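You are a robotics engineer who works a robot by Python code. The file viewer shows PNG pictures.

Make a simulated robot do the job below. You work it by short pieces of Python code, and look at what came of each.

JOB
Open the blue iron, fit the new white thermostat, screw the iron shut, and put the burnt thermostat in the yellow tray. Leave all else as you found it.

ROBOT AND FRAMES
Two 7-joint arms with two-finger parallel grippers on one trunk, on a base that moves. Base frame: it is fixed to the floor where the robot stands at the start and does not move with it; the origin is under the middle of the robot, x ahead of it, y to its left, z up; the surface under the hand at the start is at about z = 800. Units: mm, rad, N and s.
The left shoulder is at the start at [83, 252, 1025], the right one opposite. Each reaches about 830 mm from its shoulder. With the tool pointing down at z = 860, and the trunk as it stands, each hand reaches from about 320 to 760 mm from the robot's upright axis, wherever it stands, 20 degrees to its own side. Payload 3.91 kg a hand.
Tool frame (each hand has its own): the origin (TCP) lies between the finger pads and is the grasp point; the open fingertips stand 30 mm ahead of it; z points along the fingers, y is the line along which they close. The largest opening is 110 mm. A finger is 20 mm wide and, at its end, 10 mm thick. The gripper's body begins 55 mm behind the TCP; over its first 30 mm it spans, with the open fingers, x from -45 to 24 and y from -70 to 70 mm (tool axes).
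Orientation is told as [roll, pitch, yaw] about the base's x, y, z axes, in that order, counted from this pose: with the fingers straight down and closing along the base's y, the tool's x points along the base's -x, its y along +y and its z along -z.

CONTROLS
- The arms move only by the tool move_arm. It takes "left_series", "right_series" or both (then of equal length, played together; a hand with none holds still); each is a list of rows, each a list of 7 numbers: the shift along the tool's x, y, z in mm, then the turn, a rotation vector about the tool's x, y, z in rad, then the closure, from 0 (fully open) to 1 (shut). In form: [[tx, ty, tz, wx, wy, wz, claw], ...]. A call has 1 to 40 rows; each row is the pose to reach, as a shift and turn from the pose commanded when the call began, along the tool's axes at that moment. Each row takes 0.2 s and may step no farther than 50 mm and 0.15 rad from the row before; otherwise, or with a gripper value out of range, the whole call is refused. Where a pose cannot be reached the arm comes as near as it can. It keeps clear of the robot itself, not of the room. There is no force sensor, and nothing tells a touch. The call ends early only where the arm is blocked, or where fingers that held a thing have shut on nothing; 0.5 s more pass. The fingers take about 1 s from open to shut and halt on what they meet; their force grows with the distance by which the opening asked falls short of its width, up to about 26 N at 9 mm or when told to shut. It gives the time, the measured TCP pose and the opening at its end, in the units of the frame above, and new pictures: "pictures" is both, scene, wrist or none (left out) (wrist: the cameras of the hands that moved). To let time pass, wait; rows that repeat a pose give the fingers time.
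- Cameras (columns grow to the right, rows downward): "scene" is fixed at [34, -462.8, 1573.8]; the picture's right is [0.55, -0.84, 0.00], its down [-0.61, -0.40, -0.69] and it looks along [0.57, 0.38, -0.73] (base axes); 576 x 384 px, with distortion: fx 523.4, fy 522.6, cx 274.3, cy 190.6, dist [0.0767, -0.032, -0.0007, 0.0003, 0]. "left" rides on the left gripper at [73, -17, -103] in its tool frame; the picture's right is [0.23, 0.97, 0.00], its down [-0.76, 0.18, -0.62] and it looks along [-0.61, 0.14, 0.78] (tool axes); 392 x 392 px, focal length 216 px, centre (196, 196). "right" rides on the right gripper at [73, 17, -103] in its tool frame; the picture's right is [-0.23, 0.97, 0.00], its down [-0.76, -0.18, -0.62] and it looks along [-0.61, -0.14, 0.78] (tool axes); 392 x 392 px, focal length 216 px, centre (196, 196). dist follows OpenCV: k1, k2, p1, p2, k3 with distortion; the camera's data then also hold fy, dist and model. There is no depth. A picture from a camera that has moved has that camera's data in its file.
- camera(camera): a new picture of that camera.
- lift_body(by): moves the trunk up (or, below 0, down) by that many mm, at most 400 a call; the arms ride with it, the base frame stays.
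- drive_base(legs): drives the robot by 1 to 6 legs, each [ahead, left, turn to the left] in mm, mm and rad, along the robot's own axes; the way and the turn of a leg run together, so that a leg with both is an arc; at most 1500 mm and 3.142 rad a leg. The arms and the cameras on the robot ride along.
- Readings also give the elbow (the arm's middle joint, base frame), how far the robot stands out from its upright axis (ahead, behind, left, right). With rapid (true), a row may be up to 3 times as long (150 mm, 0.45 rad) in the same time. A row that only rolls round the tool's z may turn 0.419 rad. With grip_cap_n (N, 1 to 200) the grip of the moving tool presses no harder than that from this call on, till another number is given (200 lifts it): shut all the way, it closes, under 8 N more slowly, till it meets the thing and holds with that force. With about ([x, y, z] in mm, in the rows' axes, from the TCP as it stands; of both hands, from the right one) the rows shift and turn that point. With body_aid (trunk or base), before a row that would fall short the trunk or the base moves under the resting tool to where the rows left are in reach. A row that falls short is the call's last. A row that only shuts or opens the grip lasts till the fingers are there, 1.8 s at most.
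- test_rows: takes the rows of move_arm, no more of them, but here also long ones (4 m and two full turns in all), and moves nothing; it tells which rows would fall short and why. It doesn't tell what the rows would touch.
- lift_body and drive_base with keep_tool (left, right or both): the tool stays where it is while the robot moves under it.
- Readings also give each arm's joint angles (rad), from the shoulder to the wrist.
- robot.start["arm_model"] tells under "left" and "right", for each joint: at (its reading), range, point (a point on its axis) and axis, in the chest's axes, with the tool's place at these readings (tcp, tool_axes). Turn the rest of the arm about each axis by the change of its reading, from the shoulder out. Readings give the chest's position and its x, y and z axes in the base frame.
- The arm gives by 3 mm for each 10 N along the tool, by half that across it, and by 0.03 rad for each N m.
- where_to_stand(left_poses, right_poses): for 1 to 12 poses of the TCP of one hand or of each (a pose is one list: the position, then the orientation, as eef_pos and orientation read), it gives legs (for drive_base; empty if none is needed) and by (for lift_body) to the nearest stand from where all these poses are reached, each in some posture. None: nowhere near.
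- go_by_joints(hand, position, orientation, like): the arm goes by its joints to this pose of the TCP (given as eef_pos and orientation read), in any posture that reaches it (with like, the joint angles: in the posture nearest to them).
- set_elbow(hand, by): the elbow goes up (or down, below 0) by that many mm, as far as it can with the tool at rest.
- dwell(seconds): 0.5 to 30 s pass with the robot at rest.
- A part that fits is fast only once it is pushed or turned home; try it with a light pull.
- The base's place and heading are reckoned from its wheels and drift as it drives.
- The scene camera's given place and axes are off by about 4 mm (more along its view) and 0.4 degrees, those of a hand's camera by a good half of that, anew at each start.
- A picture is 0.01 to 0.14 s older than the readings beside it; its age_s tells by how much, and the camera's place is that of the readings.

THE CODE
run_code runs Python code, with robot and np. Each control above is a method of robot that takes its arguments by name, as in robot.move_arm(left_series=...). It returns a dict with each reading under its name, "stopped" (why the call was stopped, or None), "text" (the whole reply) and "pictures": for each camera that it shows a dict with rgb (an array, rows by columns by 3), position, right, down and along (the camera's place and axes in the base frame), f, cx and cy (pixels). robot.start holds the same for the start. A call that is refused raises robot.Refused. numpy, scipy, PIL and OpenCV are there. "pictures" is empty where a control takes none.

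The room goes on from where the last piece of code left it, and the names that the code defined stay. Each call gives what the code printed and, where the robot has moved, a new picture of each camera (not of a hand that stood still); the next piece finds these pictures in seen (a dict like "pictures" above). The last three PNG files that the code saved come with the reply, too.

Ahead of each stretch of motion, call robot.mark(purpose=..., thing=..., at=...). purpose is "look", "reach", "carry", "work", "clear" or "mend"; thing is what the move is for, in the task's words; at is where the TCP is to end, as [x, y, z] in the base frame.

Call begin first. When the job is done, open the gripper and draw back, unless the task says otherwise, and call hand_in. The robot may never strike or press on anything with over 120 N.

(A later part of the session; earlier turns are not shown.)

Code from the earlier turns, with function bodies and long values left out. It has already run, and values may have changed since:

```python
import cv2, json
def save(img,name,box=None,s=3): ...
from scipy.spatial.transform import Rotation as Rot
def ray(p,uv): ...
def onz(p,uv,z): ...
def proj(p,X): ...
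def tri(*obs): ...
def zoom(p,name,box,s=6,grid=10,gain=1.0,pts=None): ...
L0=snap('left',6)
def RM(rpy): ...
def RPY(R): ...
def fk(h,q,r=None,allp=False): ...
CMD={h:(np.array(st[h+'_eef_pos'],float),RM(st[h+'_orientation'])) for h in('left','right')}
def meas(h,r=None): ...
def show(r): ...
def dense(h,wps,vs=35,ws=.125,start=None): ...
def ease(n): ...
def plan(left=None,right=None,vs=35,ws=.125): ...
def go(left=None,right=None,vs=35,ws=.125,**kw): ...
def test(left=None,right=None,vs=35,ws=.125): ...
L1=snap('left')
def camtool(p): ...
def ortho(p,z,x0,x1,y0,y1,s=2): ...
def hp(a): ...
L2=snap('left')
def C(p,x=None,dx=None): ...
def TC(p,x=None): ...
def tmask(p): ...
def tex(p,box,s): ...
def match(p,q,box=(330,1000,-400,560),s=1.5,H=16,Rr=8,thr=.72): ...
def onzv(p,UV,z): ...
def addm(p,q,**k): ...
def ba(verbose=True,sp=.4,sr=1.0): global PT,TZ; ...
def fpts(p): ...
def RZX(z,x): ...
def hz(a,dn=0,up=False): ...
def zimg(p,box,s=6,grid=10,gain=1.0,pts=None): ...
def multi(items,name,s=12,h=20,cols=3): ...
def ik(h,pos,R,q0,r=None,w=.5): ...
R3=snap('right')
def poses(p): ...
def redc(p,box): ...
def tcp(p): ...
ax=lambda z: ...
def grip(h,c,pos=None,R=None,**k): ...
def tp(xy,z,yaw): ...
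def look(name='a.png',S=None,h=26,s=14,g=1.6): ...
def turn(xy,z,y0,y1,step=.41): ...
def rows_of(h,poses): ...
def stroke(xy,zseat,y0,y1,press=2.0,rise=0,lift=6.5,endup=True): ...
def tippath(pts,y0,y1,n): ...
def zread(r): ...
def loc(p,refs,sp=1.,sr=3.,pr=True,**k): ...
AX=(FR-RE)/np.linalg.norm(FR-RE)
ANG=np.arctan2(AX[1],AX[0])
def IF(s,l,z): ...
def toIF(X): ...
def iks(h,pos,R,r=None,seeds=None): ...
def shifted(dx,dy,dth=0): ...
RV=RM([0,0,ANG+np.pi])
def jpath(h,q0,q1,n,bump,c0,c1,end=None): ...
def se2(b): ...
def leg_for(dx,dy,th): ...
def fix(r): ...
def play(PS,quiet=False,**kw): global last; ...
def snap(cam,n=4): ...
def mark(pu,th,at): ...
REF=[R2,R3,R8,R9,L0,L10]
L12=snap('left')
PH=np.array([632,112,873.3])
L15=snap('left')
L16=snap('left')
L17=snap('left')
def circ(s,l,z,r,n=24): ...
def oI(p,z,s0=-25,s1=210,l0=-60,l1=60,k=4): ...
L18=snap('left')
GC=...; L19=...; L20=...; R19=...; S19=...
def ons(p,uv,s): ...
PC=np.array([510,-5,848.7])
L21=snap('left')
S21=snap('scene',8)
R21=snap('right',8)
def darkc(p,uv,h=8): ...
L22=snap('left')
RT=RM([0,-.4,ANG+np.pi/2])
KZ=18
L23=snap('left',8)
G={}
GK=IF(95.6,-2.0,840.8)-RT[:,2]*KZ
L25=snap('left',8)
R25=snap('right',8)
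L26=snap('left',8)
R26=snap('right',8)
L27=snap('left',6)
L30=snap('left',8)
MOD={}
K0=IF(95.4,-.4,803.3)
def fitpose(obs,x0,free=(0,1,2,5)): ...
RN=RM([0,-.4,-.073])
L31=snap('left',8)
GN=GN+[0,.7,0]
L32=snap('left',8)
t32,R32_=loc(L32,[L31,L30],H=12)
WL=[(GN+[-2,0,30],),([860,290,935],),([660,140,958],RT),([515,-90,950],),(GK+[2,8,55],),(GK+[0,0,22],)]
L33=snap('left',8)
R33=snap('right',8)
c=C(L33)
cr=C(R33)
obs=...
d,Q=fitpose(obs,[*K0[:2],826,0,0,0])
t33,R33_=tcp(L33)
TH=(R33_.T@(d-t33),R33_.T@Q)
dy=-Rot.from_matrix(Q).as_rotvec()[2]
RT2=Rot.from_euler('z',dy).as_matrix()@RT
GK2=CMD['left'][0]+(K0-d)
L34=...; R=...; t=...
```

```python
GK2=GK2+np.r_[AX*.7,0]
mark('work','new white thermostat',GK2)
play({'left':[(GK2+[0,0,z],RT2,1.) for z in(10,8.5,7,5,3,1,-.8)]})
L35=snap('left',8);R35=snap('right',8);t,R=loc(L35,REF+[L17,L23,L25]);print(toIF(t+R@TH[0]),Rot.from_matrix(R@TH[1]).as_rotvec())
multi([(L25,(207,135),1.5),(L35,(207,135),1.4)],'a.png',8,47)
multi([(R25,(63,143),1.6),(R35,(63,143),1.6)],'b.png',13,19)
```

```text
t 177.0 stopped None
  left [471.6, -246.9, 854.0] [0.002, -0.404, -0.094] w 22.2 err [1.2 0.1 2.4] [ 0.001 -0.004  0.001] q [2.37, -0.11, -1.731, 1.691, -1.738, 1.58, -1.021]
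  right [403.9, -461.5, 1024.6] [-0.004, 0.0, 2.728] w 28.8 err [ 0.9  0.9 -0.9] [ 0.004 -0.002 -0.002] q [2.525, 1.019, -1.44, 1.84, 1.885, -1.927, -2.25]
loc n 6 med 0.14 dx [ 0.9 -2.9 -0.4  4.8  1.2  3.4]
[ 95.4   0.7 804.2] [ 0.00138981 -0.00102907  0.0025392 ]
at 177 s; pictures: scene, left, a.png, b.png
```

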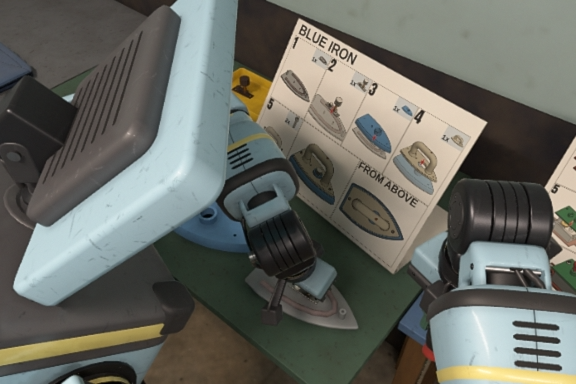

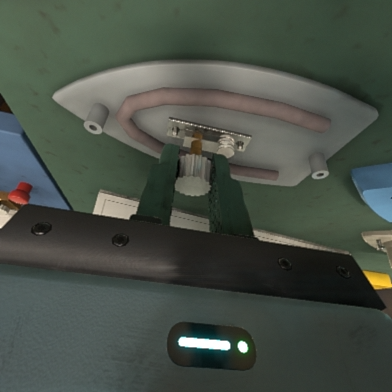

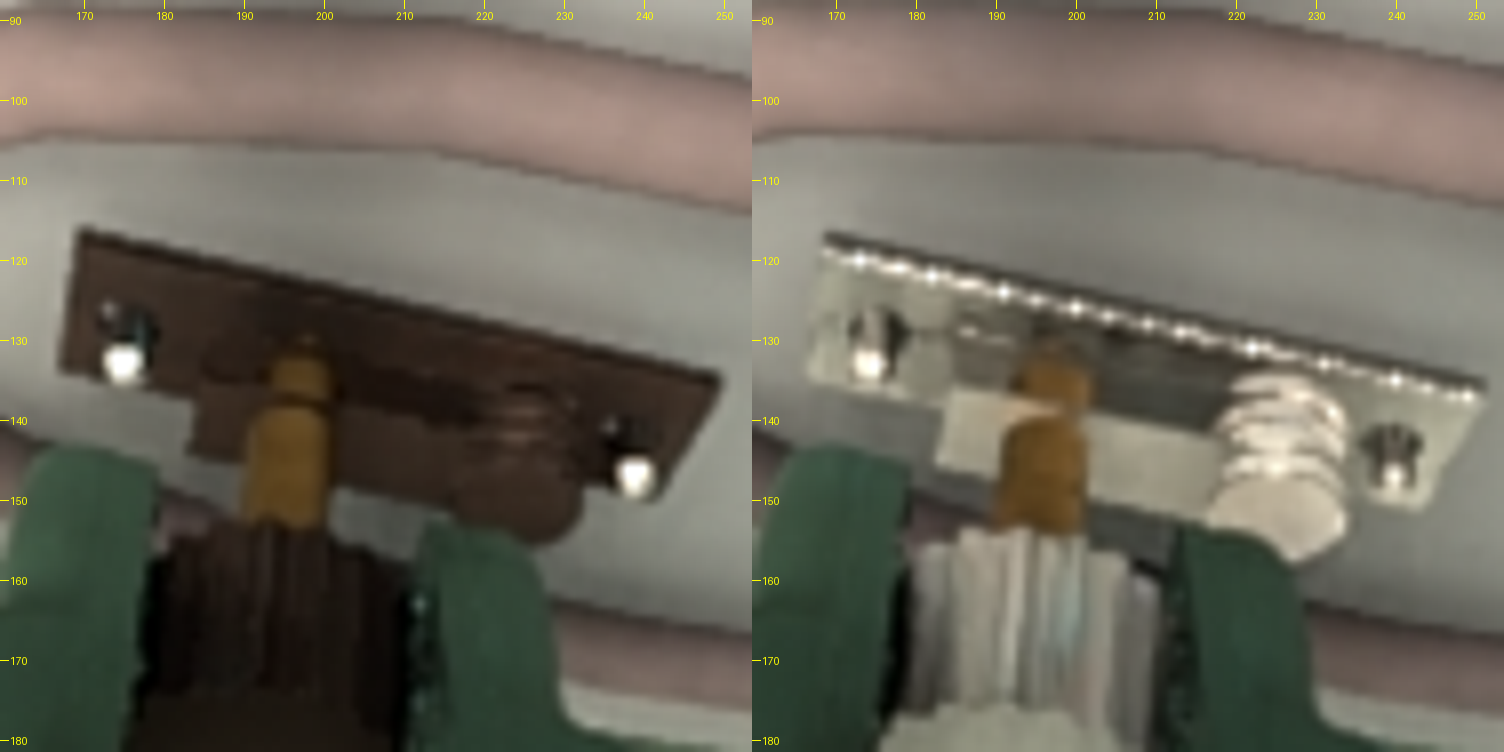

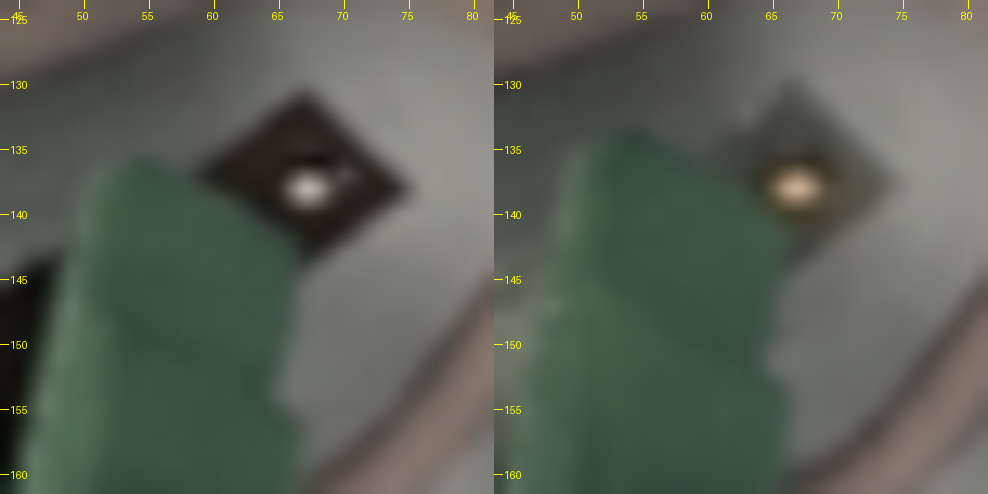

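```python
print(L35['rgb'][20:40,100:140].mean((0,1)),L34['rgb'][20:40,100:140].mean((0,1)),L35['rgb'][70:78,160:200].mean((0,1)))
def tmask(p):
    a=cv2.GaussianBlur(np.asarray(p['rgb'],np.float32),(0,0),1)
    m=((a[...,1]>a[...,0]*1.04)&(a[...,1]>a[...,2]*1.08)).astype(np.uint8)
    m=cv2.morphologyEx(m,cv2.MORPH_CLOSE,np.ones((7,7)))
    if p['cam']!='scene':
        w=p['r'][p['cam']+'_width']/2;t=TC(p)
        for s in(-1,1):
            pts=[[x,s*y,z] for x in(-13,13) for y,z in((w-1,33),(w+12,33),(w+17,10),(w-1,-55),(w+19,-55))]
            cv2.fillConvexPoly(m,cv2.convexHull(proj(t,pts).astype(np.int32)),0)
        cv2.fillConvexPoly(m,np.int32([[0,195],[392,255],[392,392],[0,392]]),0)
    return cv2.erode(m,np.ones((3,3)),borderValue=0)
print(tmask(L35).sum(),tmask(L34).sum())
t,R=loc(L35,REF+[L17,L23,L25,L34]);print(toIF(t+R@TH[0]))
GK2=GK2+np.r_[-.4*np.array([-AX[1],AX[0]]),0]
play({'left':[(GK2+[0,0,-2.8],RT2,1.)]})
L36=snap('left',8);t,R=loc(L36,REF+[L17,L23,L25,L34]);print(toIF(t+R@TH[0]),Rot.from_matrix(R@TH[1]).as_rotvec())
multi([(L35,(207,135),1.5),(L36,(207,135),1.4)],'a.png',8,47)
```

```text
[72.510625 88.74125  70.236875] [71.67140625 87.6075     69.23796875] [114.23476562 113.59570312 105.94804688]
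46311 44012
loc n 171 med 0.06 dx [ 1.3 -3.7 -1.1  2.4  0.6  1.1]
[ 95.3  -0.  804.1]
t 177.4 stopped None
  left [471.6, -246.9, 853.9] [0.002, -0.406, -0.093] w 22.2 err [1.6 0.  4.3] [ 0.001 -0.006  0.002] q [2.37, -0.11, -1.731, 1.691, -1.74, 1.58, -1.021]
  right [403.8, -461.4, 1024.7] [-0.004, 0.0, 2.728] w 28.8 err [ 0.8  1.  -0.8] [ 0.004 -0.002 -0.002] q [2.525, 1.019, -1.44, 1.84, 1.885, -1.927, -2.25]
loc n 6 med 0.11 dx [ 0.7 -3.  -0.3  4.7  1.2  3.5]
[ 95.7   0.9 804.1] [ 0.00059583 -0.0022433   0.00254904]
at 177 s; pictures: scene, a.png
```

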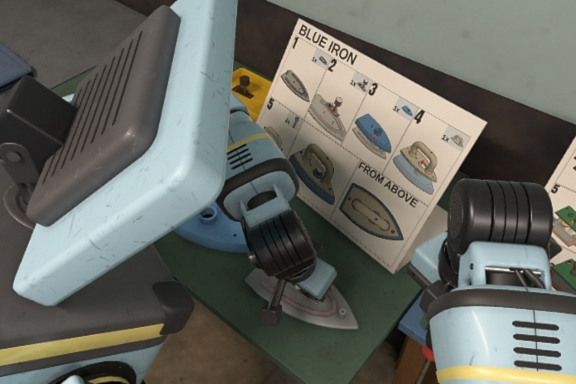

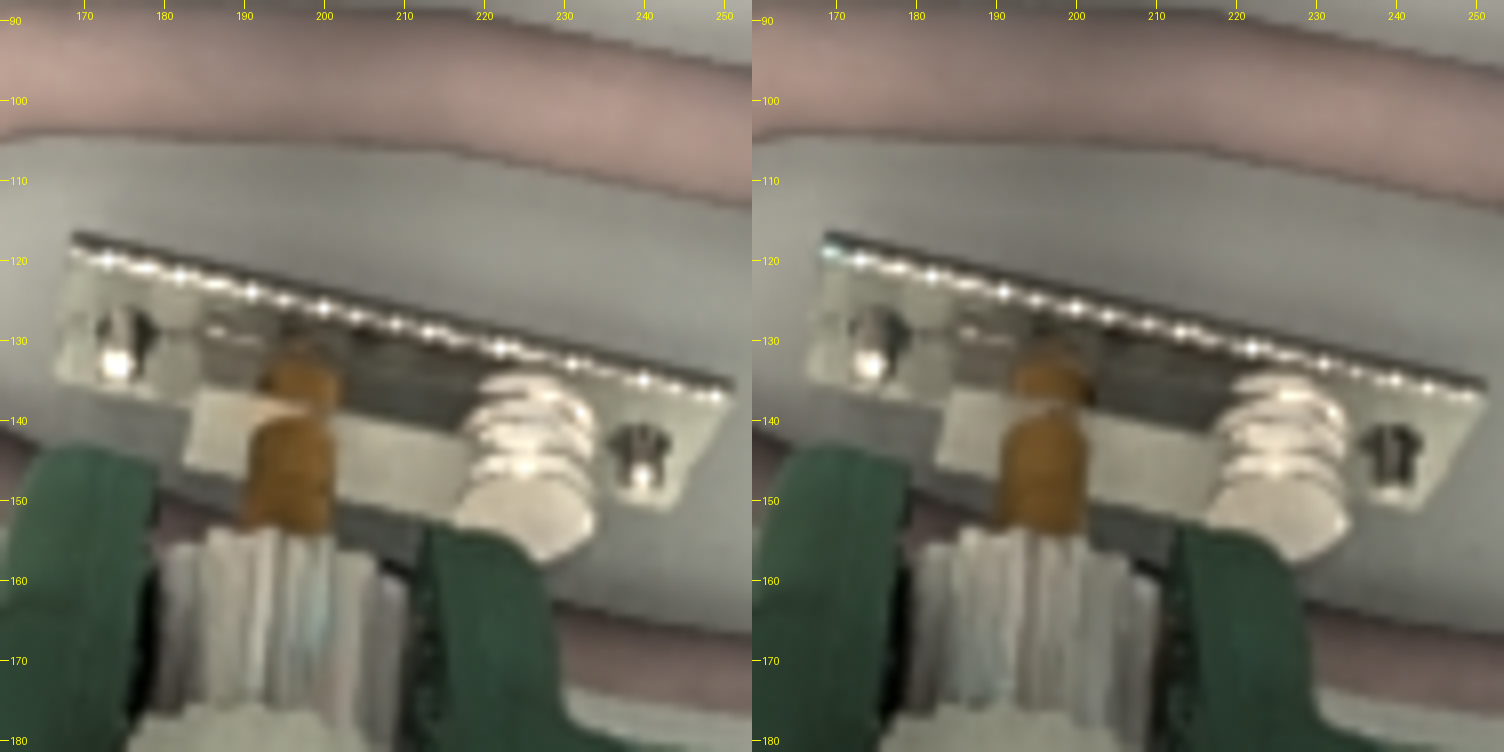

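```python
loc1=loc
def loc(p,refs,**k):
    loc1(p,refs,**{**k,'pr':False,'Rr':14});return loc1(p,refs,**k)
multi([(L19,(192,175),1.4),(L22,(192,175),1.4)],'b.png',9,42)
mark('clear','new white thermostat',GK2+[0,0,40])
play({'left':[(GK2+[0,0,.8],RT2,1.),(GK2+[0,0,.8],RT2,.6)]},quiet=True)
RC=RM([0,0,ANG+np.pi-.02])
WL=[(GK2+[-2,0,38],),([485,-120,905],RM([0,-.15,.75]),.52),(PC+[0,-2,28],RC,.52)]
mark('reach','blue cover',PC)
go(left=WL)
L37=snap('left',6);S37=snap('scene',8);R37=snap('right',8);t,R=loc(L37,[L0,L1,L2,R3,L21,L22]);print(t,RPY(R));loc(R37,REF+[R21])
multi([(S21,(306,287),1.4),(S37,(306,287),1.2),(R21,(55,148),1.5),(R37,(55,148),1.3)],'a.png',12,24,2)
zoom(L37,'c.png',(100,0,300,230),6,10,gain=1.3)
```

```text
t 181.7 stopped None
  left [510.5, -6.7, 877.8] [-0.004, -0.006, 1.463] w 52.9 err [0.5 0.3 1.1] [ 0.006 -0.005  0.003] q [2.342, 0.723, -1.611, 2.278, -1.426, 1.548, 0.284]
  right [404.1, -462.0, 1024.3] [-0.004, 0.0, 2.728] w 28.8 err [ 1.1  0.4 -1.2] [ 0.004 -0.002 -0.002] q [2.522, 1.021, -1.442, 1.841, 1.883, -1.925, -2.251]
loc n 50 med 0.07 dx [ 1.2  0.1  0.5 -0.9 -2.1  1.1]
[510.51769282  -7.01659889 876.06720356] [-0.00359365 -0.00544294  1.46119253]
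loc n 113 med 0.05 dx [-0.6 -1.7 -0.4 -1.1  0.4  1.5]
at 182 s; pictures: scene, left, b.png, a.png, c.png
```

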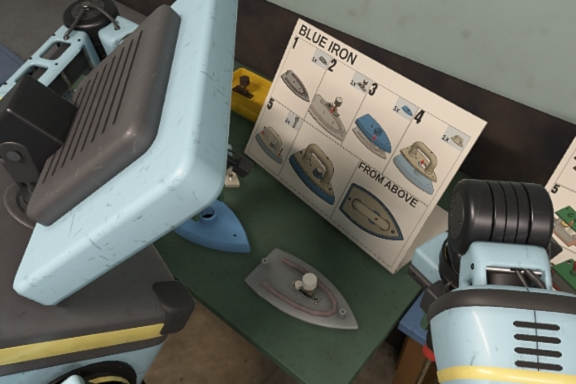

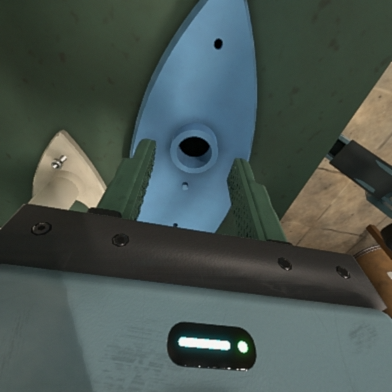

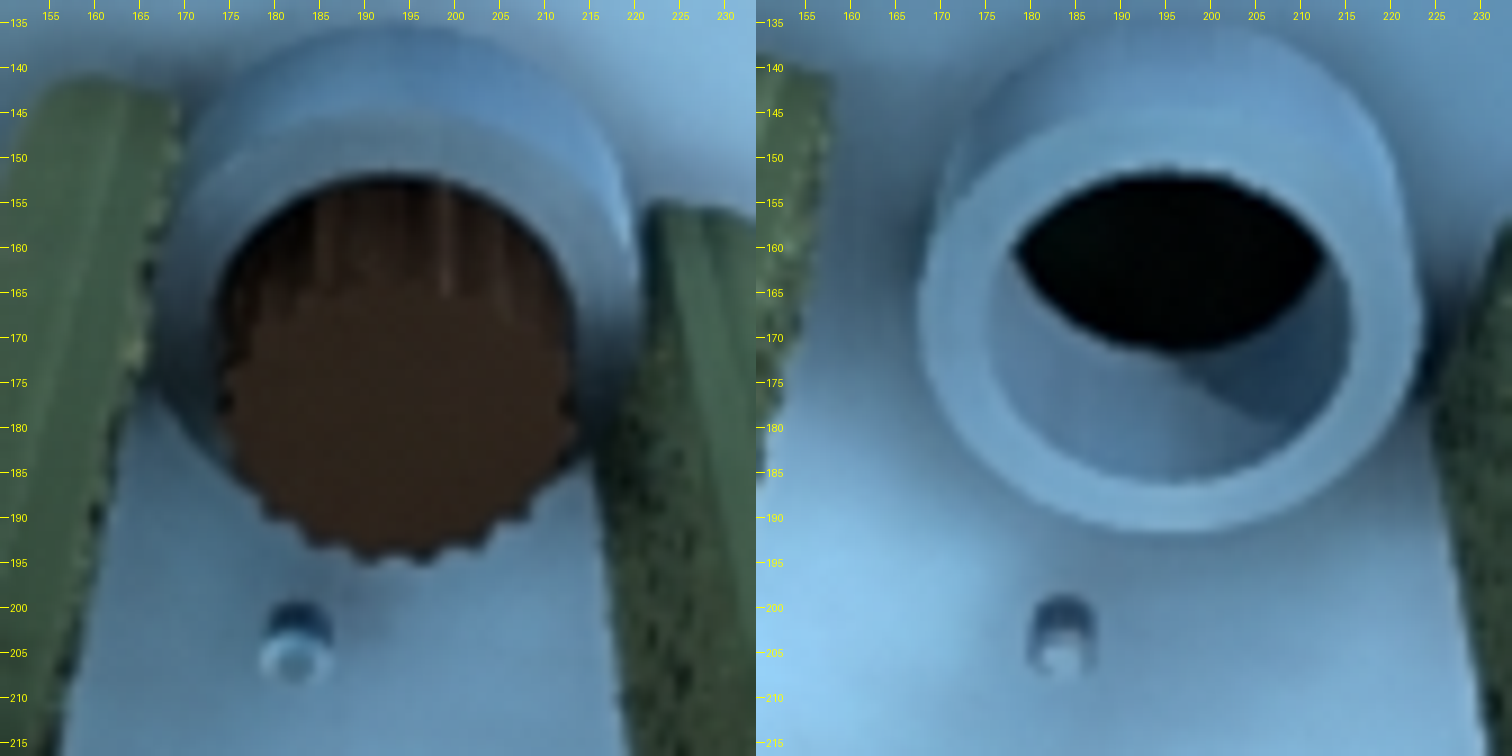

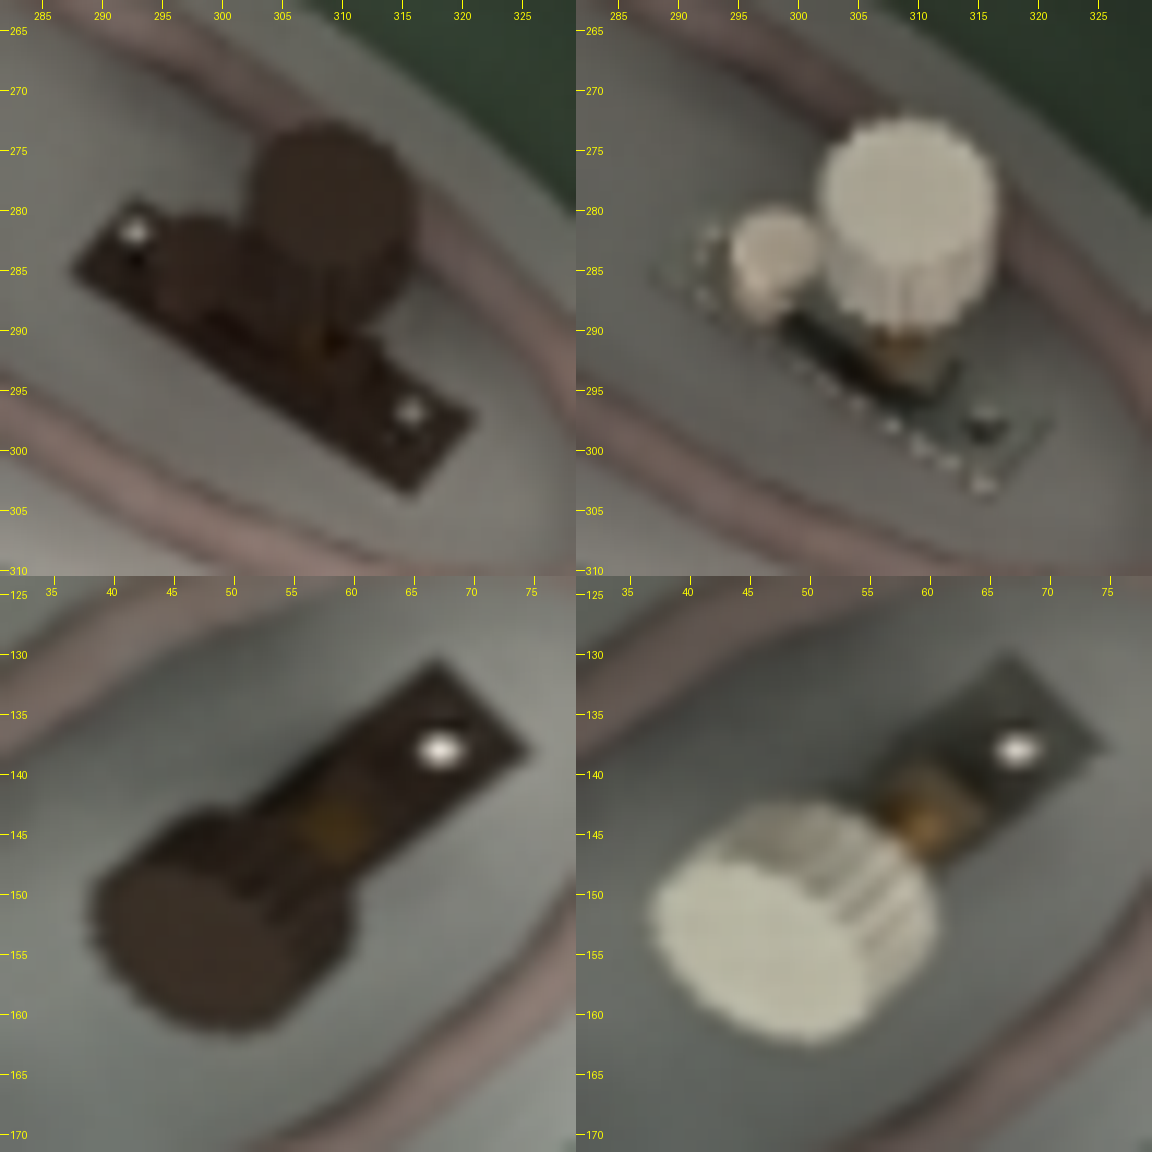

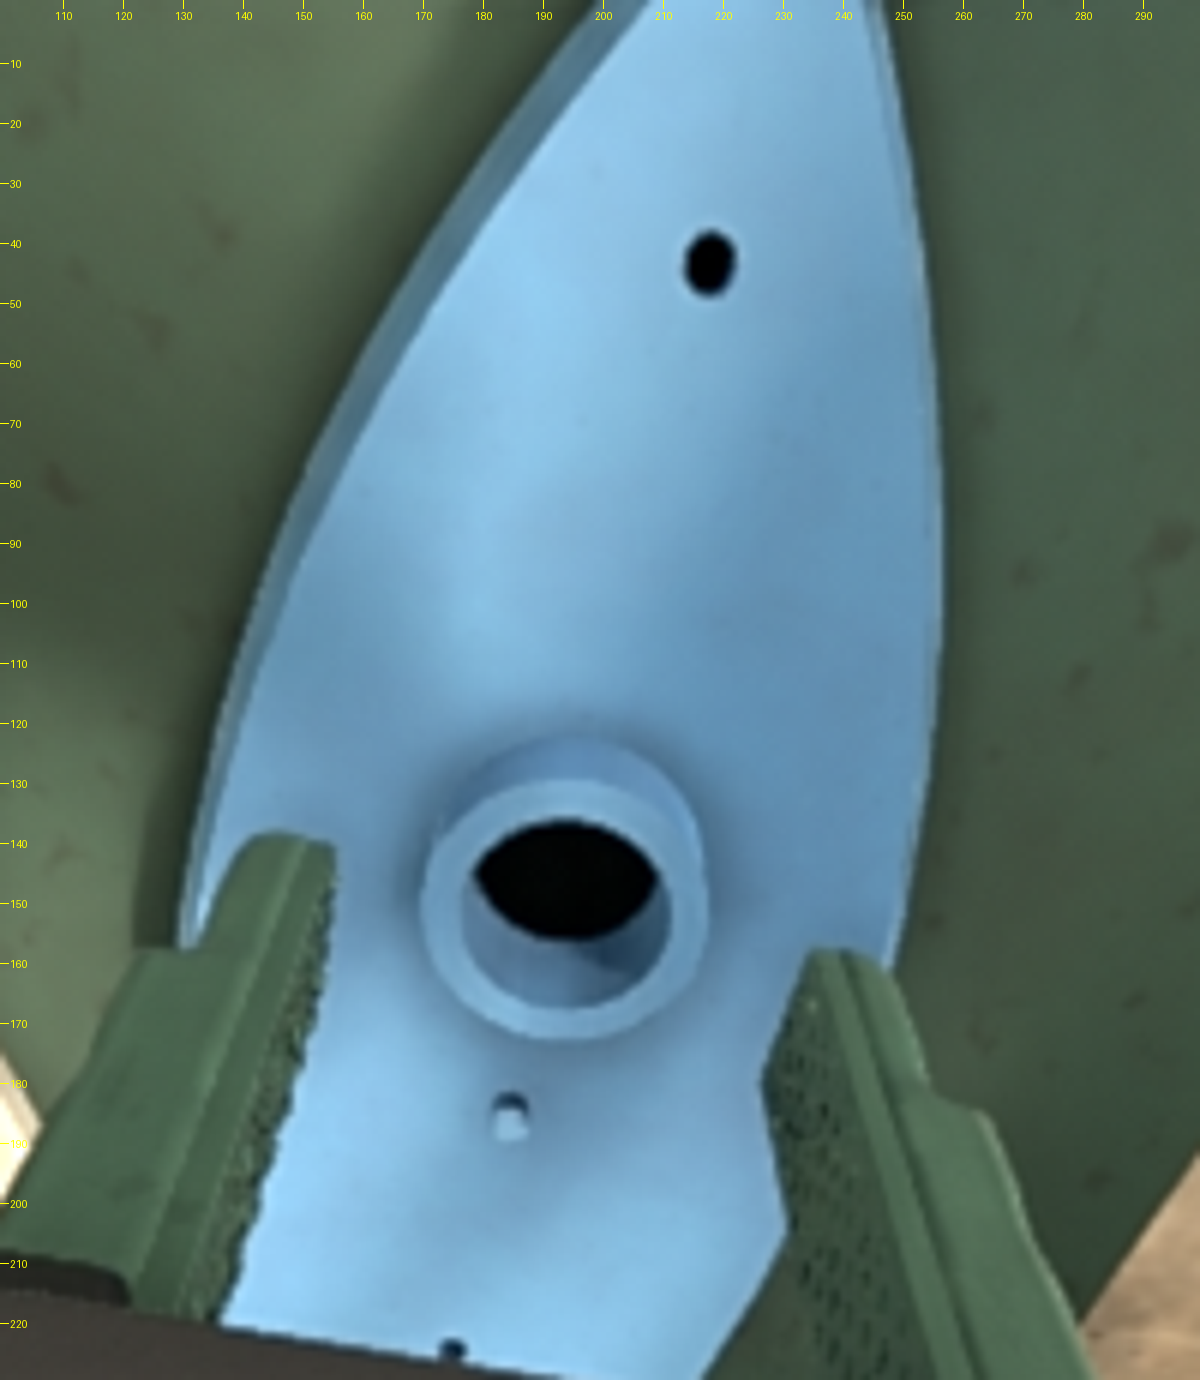

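```python
c=C(L37);a=onz(c,darkc(L37,(218,43),10),817.4);b=onz(c,(174.8,224.4),817.4);an=np.arctan2(*(a-b)[1::-1]);print(a,b,np.linalg.norm(a-b),an-ANG)
c=C(L17);a0=onz(c,darkc(L17,(220,35),10),823.6);b0=onz(c,(177.7,208.4),823.6);an0=np.arctan2(*(a0-b0)[1::-1]);print(np.linalg.norm(a0-b0),an0-ANG)
Q=Rot.from_euler('z',an-an0).as_matrix();t18,R18_=tcp(L18);want=Q@(t18-a0)+a;t,R=tcp(L37);print(want,RPY(Q@R18_),t,RPY(R))
PC2=CMD['left'][0]+(want-t);RC2=RM([0,0,RPY(RC)[2]+RPY(Q@R18_)[2]-RPY(R)[2]])
go(left=[(PC2,RC2,.58)],vs=15)
p=snap('left');t,R=loc(p,[L0,L1,L2,R3,L21,L22,L37]);print(t-want,RPY(R),darkc(p,(223,45),11))
assert np.abs(t-want).max()<2
play({'left':[(PC2,RC2,1.)]})
L38=snap('left',6);t38,R38_=loc(L38,[L0,L1,L2,R3,L21,L22,L37]);print(t38,RPY(R38_),darkc(L38,(223,45),11))
mark('carry','blue cover',GC)
go(left=[(PC2+[0,0,22],),(PC2+[-3,-40,65],),(GC+[5,45,72],RV),(GC+[0,0,55],),(GC+[0,0,36],)],vs=30)
L39=snap('left',6);R39=snap('right',6);S39=snap('scene');t,R=loc(L39,REF+[L17,L20]);print(toIF(t),RPY(R),darkc(L39,(223,45),11))
multi([(L20,(192,175),1.4),(L39,(192,175),1.4)],'b.png',9,42)
```

```text
[503.27666183 -73.81278441 817.4       ] [520.73817714  88.18460362 817.4       ] 162.9357488278052 -0.016105240213739158
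162.80297008738705 -0.002228322411017336
[510.56421853  -6.10407743 849.07344049] [ 0.00017003 -0.00353729  1.4682428 ] [510.51769282  -7.01659889 876.06720356] [-0.00359365 -0.00544294  1.46119253]
t 182.8 stopped None
  left [511.0, -4.8, 850.8] [-0.004, -0.006, 1.465] w 46.7 err [1.  1.3 1.1] [ 0.006 -0.005 -0.002] q [2.29, 0.726, -1.648, 2.288, -1.503, 1.52, 0.29]
  right [404.2, -461.8, 1024.4] [-0.004, 0.0, 2.728] w 28.8 err [ 1.2  0.6 -1.1] [ 0.004 -0.002 -0.002] q [2.522, 1.019, -1.442, 1.841, 1.883, -1.925, -2.251]
loc n 68 med 0.05 dx [ 1.2 -0.4  0.6 -0.7  1.1 -0.3]
[0.30410676 0.64795293 0.98431804] [-0.0031793  -0.00557271  1.46318899] [223.12170091  44.22573722]
t 183.8 stopped None
  left [511.0, -4.8, 850.9] [-0.003, -0.005, 1.471] w 35.4 err [1.  1.3 1.2] [ 0.005 -0.003  0.004] q [2.29, 0.726, -1.646, 2.288, -1.503, 1.522, 0.298]
  right [404.2, -461.8, 1024.4] [-0.004, 0.0, 2.728] w 28.8 err [ 1.2  0.6 -1.1] [ 0.004 -0.002 -0.002] q [2.522, 1.019, -1.442, 1.841, 1.883, -1.925, -2.251]
loc n 70 med 0.05 dx [ 0.7 -1.   0.3  0.1 -0.3 -0.2]
[510.85515392  -5.52228204 850.16101513] [-0.00323288 -0.00625888  1.4702015 ] [222.93486067  44.2508547 ]
t 186.6 stopped None
  left [476.1, -245.8, 891.7] [0.0, -0.007, 1.481] w 35.4 err [2.3 0.6 0. ] [ 0.007 -0.001  0.001] q [2.356, -0.021, -1.607, 1.525, -1.382, 1.546, 0.29]
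  right [404.4, -461.8, 1024.3] [-0.004, 0.0, 2.728] w 28.8 err [ 1.4  0.6 -1.2] [ 0.004 -0.002 -0.002] q [2.525, 1.019, -1.44, 1.84, 1.885, -1.927, -2.25]
loc n 101 med 0.08 dx [ 1.6 -0.2  0.   0.4  0.8  1.2]
[ 95.   -1.1 890.6] [-0.00195698 -0.00646175  1.47857542] [221.55877581  43.49668453]
at 187 s; pictures: scene, left, b.png
```

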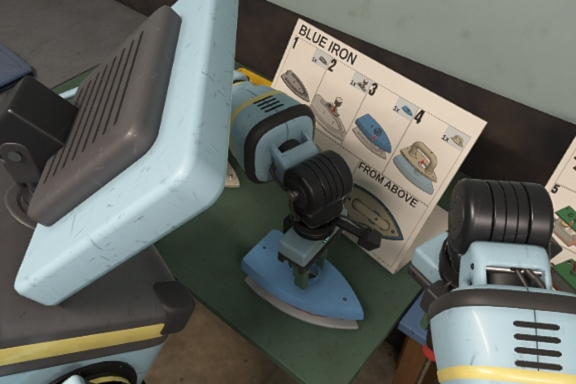

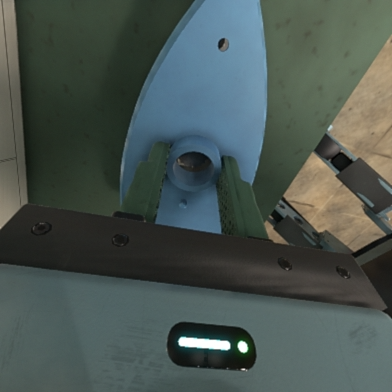

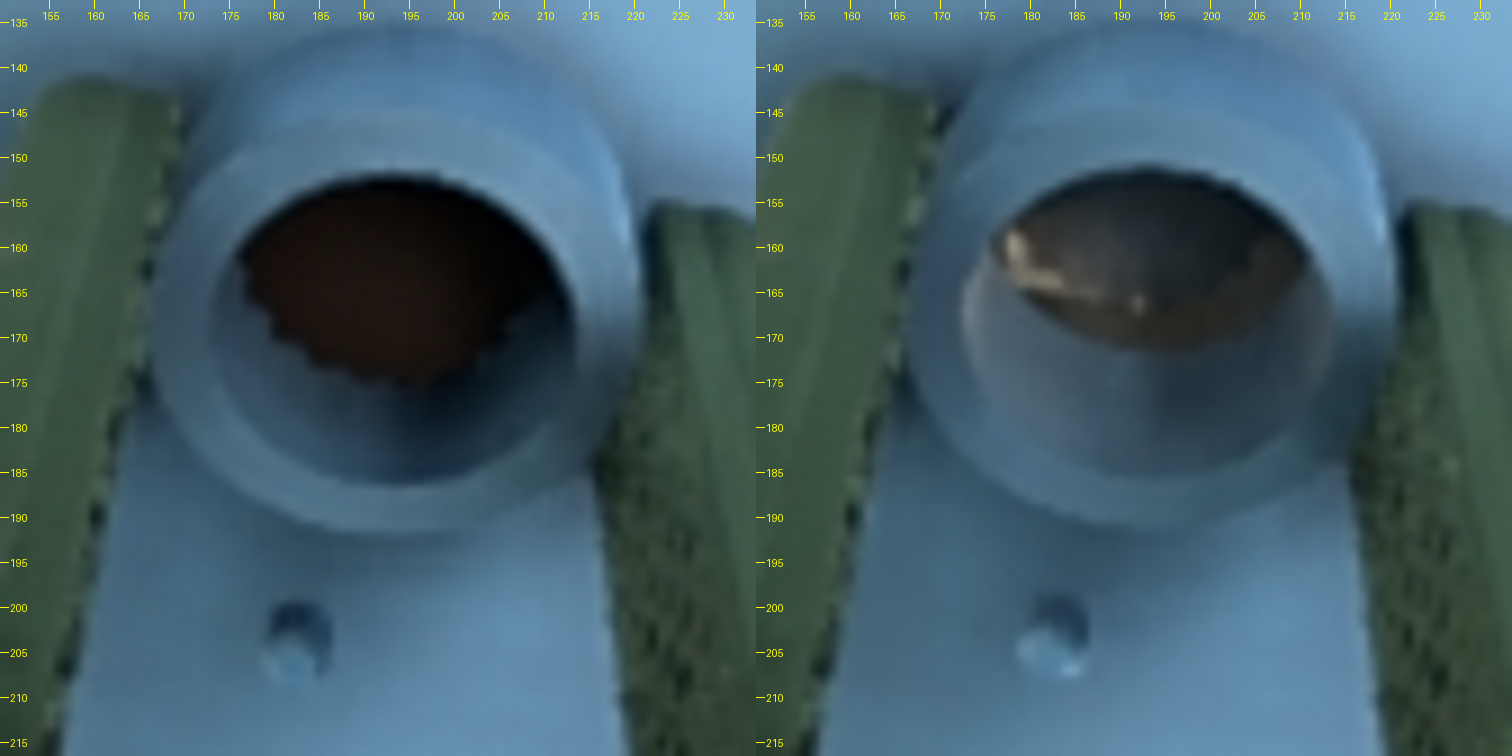

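```python
want=Q.T@(t38-a)+a0;Rw=Q.T@R38_;print(toIF(want),RPY(Rw))
HC=[R38_.T@(x-t38) for x in(a,b,b+(a-b)*95/163)]
def cov(p):
    t,R=tcp(p);print('cover front/rear/bore',[toIF(t+R@x) for x in HC]);return t,R
t,R=cov(L39);print(toIF(a0),toIF(b0))
e=(want+Rw@HC[2])-(t+R@HC[2]);GC2=CMD['left'][0]+e;RC3=RM([0,0,RPY(RV)[2]+.003]);print(GC2-GC)
play({'left':[(GC2+[0,0,z],RC3,1.) for z in(34,31,27,22,16,11)]})
L40=snap('left',6);loc(L40,REF+[L17,L20]);cov(L40)
multi([(L39,(192,175),1.4),(L40,(192,175),1.4)],'b.png',9,42)
```

```text
[ 94.7  -0.2 856.4] [-0.00323288 -0.00625888  1.48407842]
cover front/rear/bore [array([163.7,  -1.9, 857.8]), array([  0.8,  -0.6, 857.9]), array([ 95.7,  -1.3, 857.8])]
[163.4  -0.6 823.6] [  0.6  -0.2 823.6]
[0.94108162 0.17709843 1.75099015]
t 188.0 stopped None
  left [477.9, -246.3, 867.8] [0.0, -0.007, 1.481] w 35.4 err [ 3.1 -0.1 -0.7] [ 0.007 -0.001 -0.002] q [2.321, -0.019, -1.637, 1.534, -1.417, 1.515, 0.293]
  right [404.3, -461.9, 1024.3] [-0.004, 0.0, 2.728] w 28.8 err [ 1.3  0.5 -1.2] [ 0.004 -0.002 -0.002] q [2.525, 1.019, -1.44, 1.84, 1.885, -1.927, -2.25]
loc n 108 med 0.07 dx [ 2.1 -0.8  0.8 -0.2 -1.   1.2]
cover front/rear/bore [array([163.3,  -0.4, 834.4]), array([  0.4,   0.9, 834.6]), array([ 95.4,   0.1, 834.5])]
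at 188 s; pictures: scene, left, b.png
```

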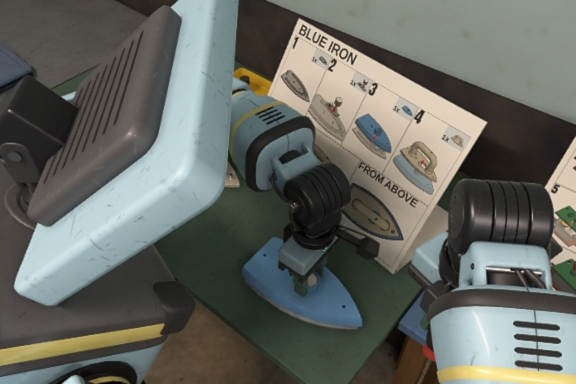

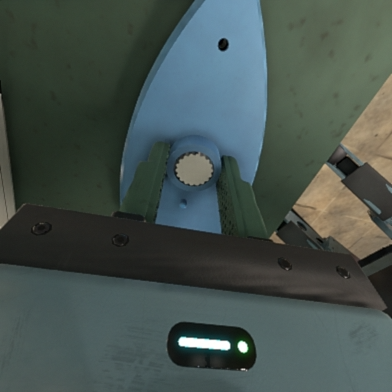

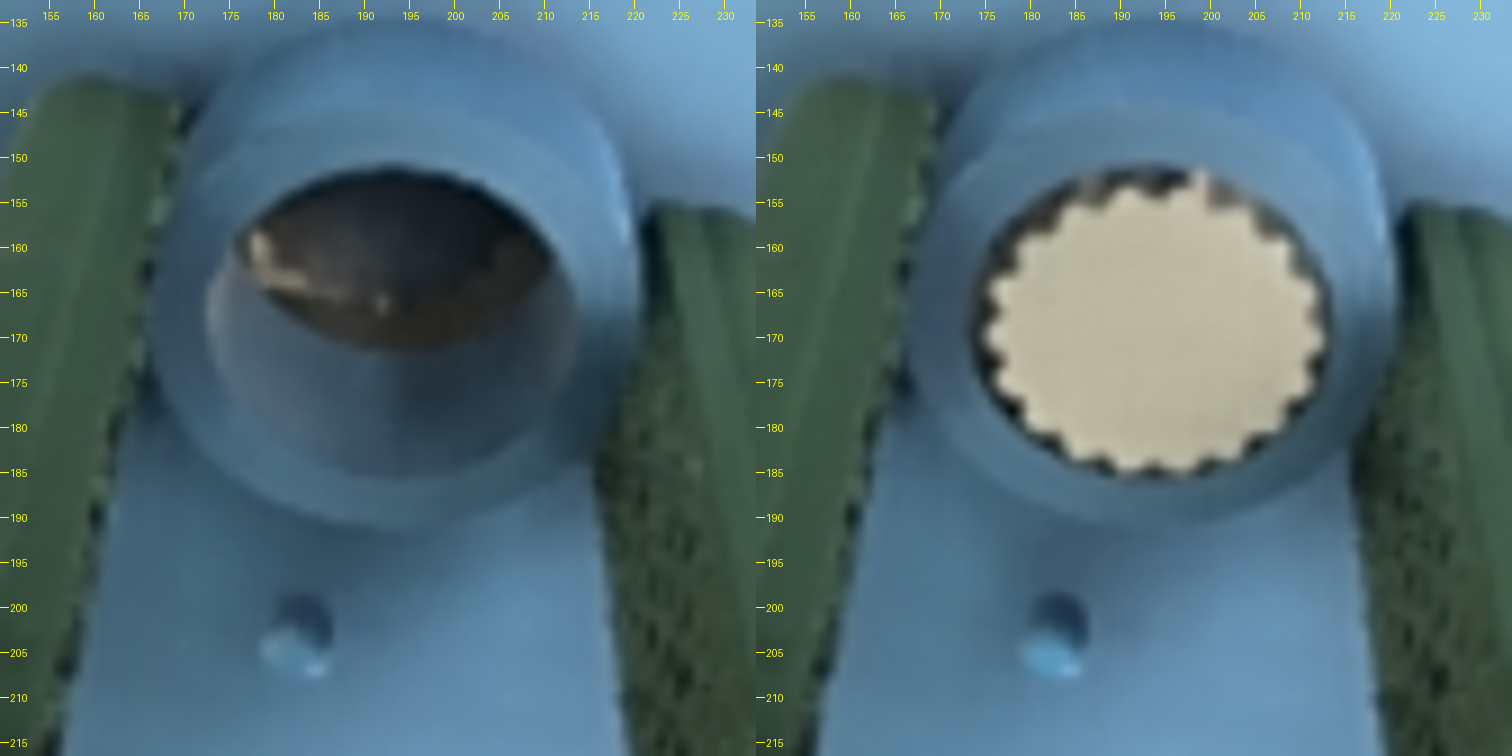

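```python
LV=np.array([-AX[1],AX[0],0]);SV=np.array([*AX,0])
GC2=GC2-.4*LV;RC3=RM([0,0,RPY(RV)[2]+.009])
mark('work','blue cover',GC2)
play({'left':[(GC2+[0,0,z],RC3,1.) for z in(9,6.5,4,2,0,-1.5)]})
L41=snap('left',6);R41=snap('right',6);S41=snap('scene',6);loc(L41,REF+[L17,L20]);cov(L41)
multi([(L19,(223,45),1.6),(R19,(95,115),1.4),(S19,(255,265),1.6),(L41,(223,45),1.6),(R41,(95,115),1.4),(S41,(255,265),1.6)],'a.png',12,20)
print([darkc(p,uv,4).round(2) for uv in((264,259),(342,310)) for p in(S19,S41)],[darkc(p,(86,124),4).round(2) for p in(R19,R41)])
```

```text
t 189.4 stopped None
  left [476.5, -247.0, 857.4] [-0.001, -0.006, 1.488] w 35.4 err [ 2.1 -0.8  1.4] [ 0.006 -0.001 -0.001] q [2.304, -0.021, -1.653, 1.536, -1.435, 1.499, 0.305]
  right [404.2, -461.8, 1024.4] [-0.004, 0.0, 2.728] w 28.8 err [ 1.2  0.6 -1.1] [ 0.004 -0.002 -0.002] q [2.525, 1.019, -1.44, 1.84, 1.885, -1.927, -2.25]
loc n 97 med 0.07 dx [ 1.1 -0.2  1.2  0.4 -0.8 -0.9]
cover front/rear/bore [array([163.9,  -0.1, 823.5]), array([  0.9,  -0.2, 823.5]), array([ 95.9,  -0.2, 823.5])]
[array([264.17, 258.51]), array([264.3 , 258.81]), array([342.61, 309.46]), array([343.02, 309.51])] [array([ 85.62, 123.53]), array([ 85.81, 123.11])]
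at 189 s; pictures: scene, left, a.png
```

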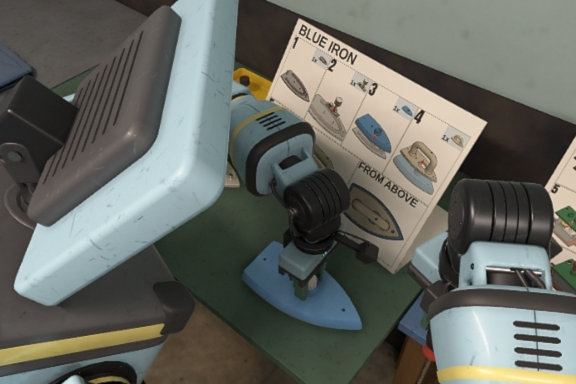

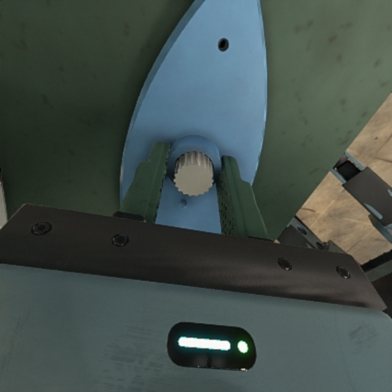

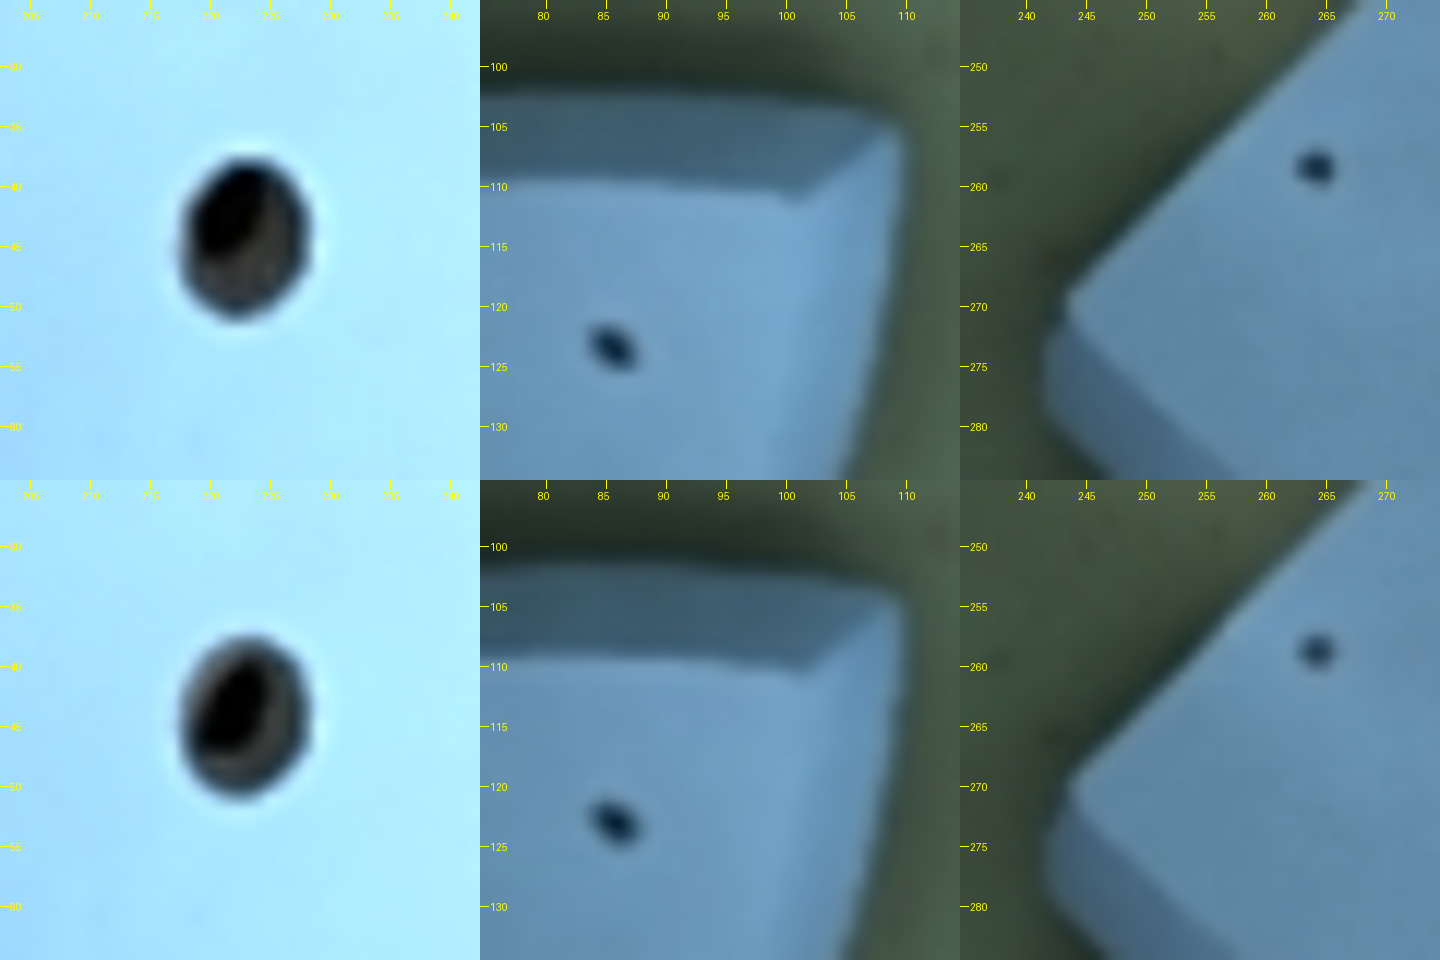

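```python
GC3=GC2-.4*SV-.15*LV+[0,0,-.4]
mark('clear','blue cover',GC3+[0,0,40])
play({'left':[(GC3,RC3,1.),(GC3,RC3,.71),(GC3,RC3,.66),(GC3,RC3,.58)]},quiet=True)
L42=snap('left',6);R42=snap('right',6);S42=snap('scene',6);loc(L42,REF+[L17,L20])
multi([(L42,(223,45),1.6),(R42,(95,115),1.4),(S42,(255,265),1.6)],'a.png',12,20)
print(toIF(onz(C(L42),darkc(L42,(223,45),11),823.6)),toIF(onz(C(L19),darkc(L19,(223,45),11),823.6)))
print([darkc(p,uv,4).round(2) for uv in((264,259),(342,310)) for p in(S19,S42)],[darkc(p,(86,124),4).round(2) for p in(R19,R42)])
```

```text
loc n 89 med 0.06 dx [ 1.4 -0.4  0.3 -1.4  0.2 -0.2]
[163.1  -0.2 823.6] [163.1  -0.1 823.6]
[array([264.17, 258.51]), array([264.09, 258.8 ]), array([342.61, 309.46]), array([342.6 , 309.49])] [array([ 85.62, 123.53]), array([ 85.75, 123.69])]
at 191 s; pictures: scene, left, a.png
```

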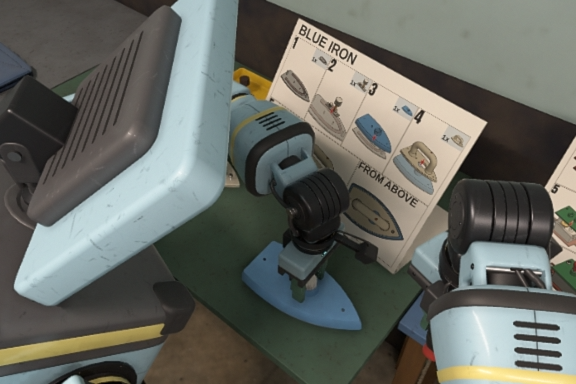

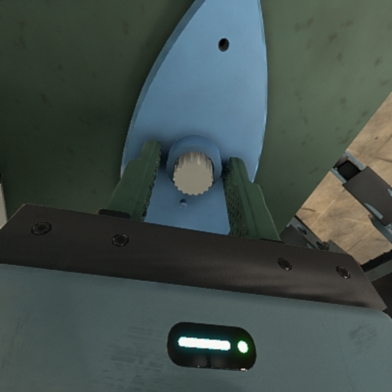

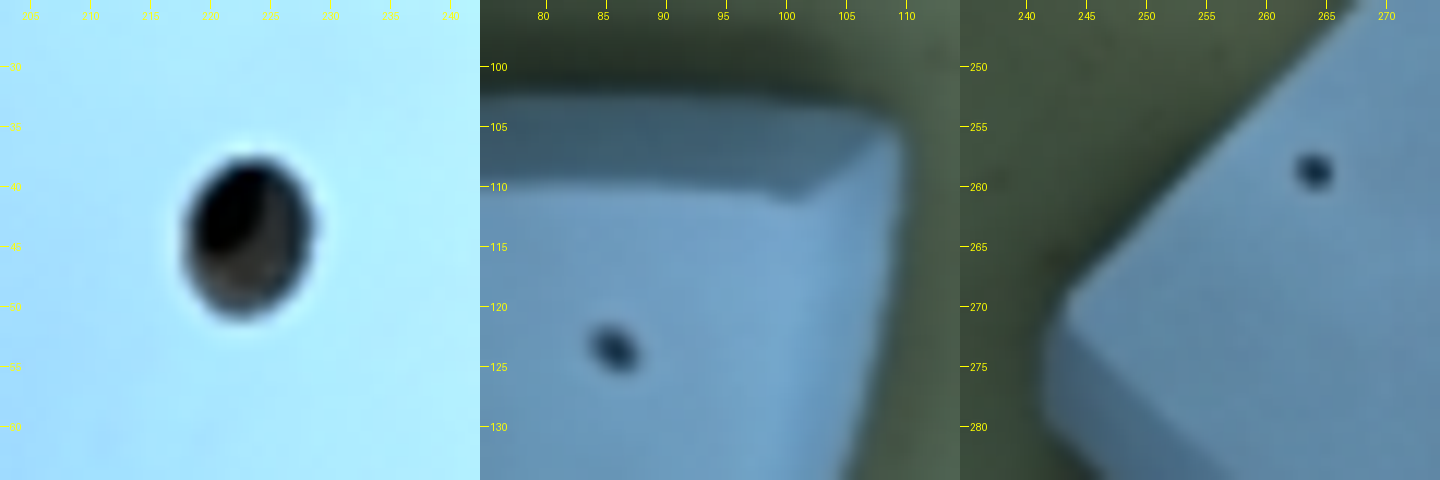

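```python
mark('reach',"iron's handle",PH)
go(left=[(GC3+[0,0,38],),([540,-70,935],RV,.55),(PH+[-2,-6,52],),(PH+[0,0,.8],RV,.6)],vs=36)
L43=snap('left',6);t,R=loc(L43,[L0,L1,L2,L15,L16]);print(t,RPY(R),tcp(L16)[0])
print([np.round(redc(p,(190,140,220,170)),2) for p in(L12,L16,L43)])
multi([(p,(226,20),1.) for p in(L15,L16,L43)],'a.png',12,20)
```

```text
t 194.4 stopped None
  left [633.9, 112.0, 876.0] [0.0, -0.003, 1.478] w 44.4 err [1.9 0.  1.9] [ 0.003 -0.    -0.002] q [2.302, 1.121, -1.599, 2.093, -1.477, 1.623, -0.278]
  right [404.1, -461.9, 1024.4] [-0.004, 0.0, 2.728] w 28.8 err [ 1.1  0.5 -1.1] [ 0.004 -0.002 -0.002] q [2.524, 1.019, -1.442, 1.84, 1.883, -1.925, -2.251]
loc n 171 med 0.05 dx [0.3 0.6 0.5 1.1 0.3 0.9]
[634.36507657 111.38827876 874.98843272] [ 0.00119159 -0.00188346  1.4765235 ] [634.67727322 111.69316207 874.81528684]
[array([203.94, 153.83]), array([204.5, 153.9]), array([203.58, 154.08])]
at 194 s; pictures: scene, left, a.png
```

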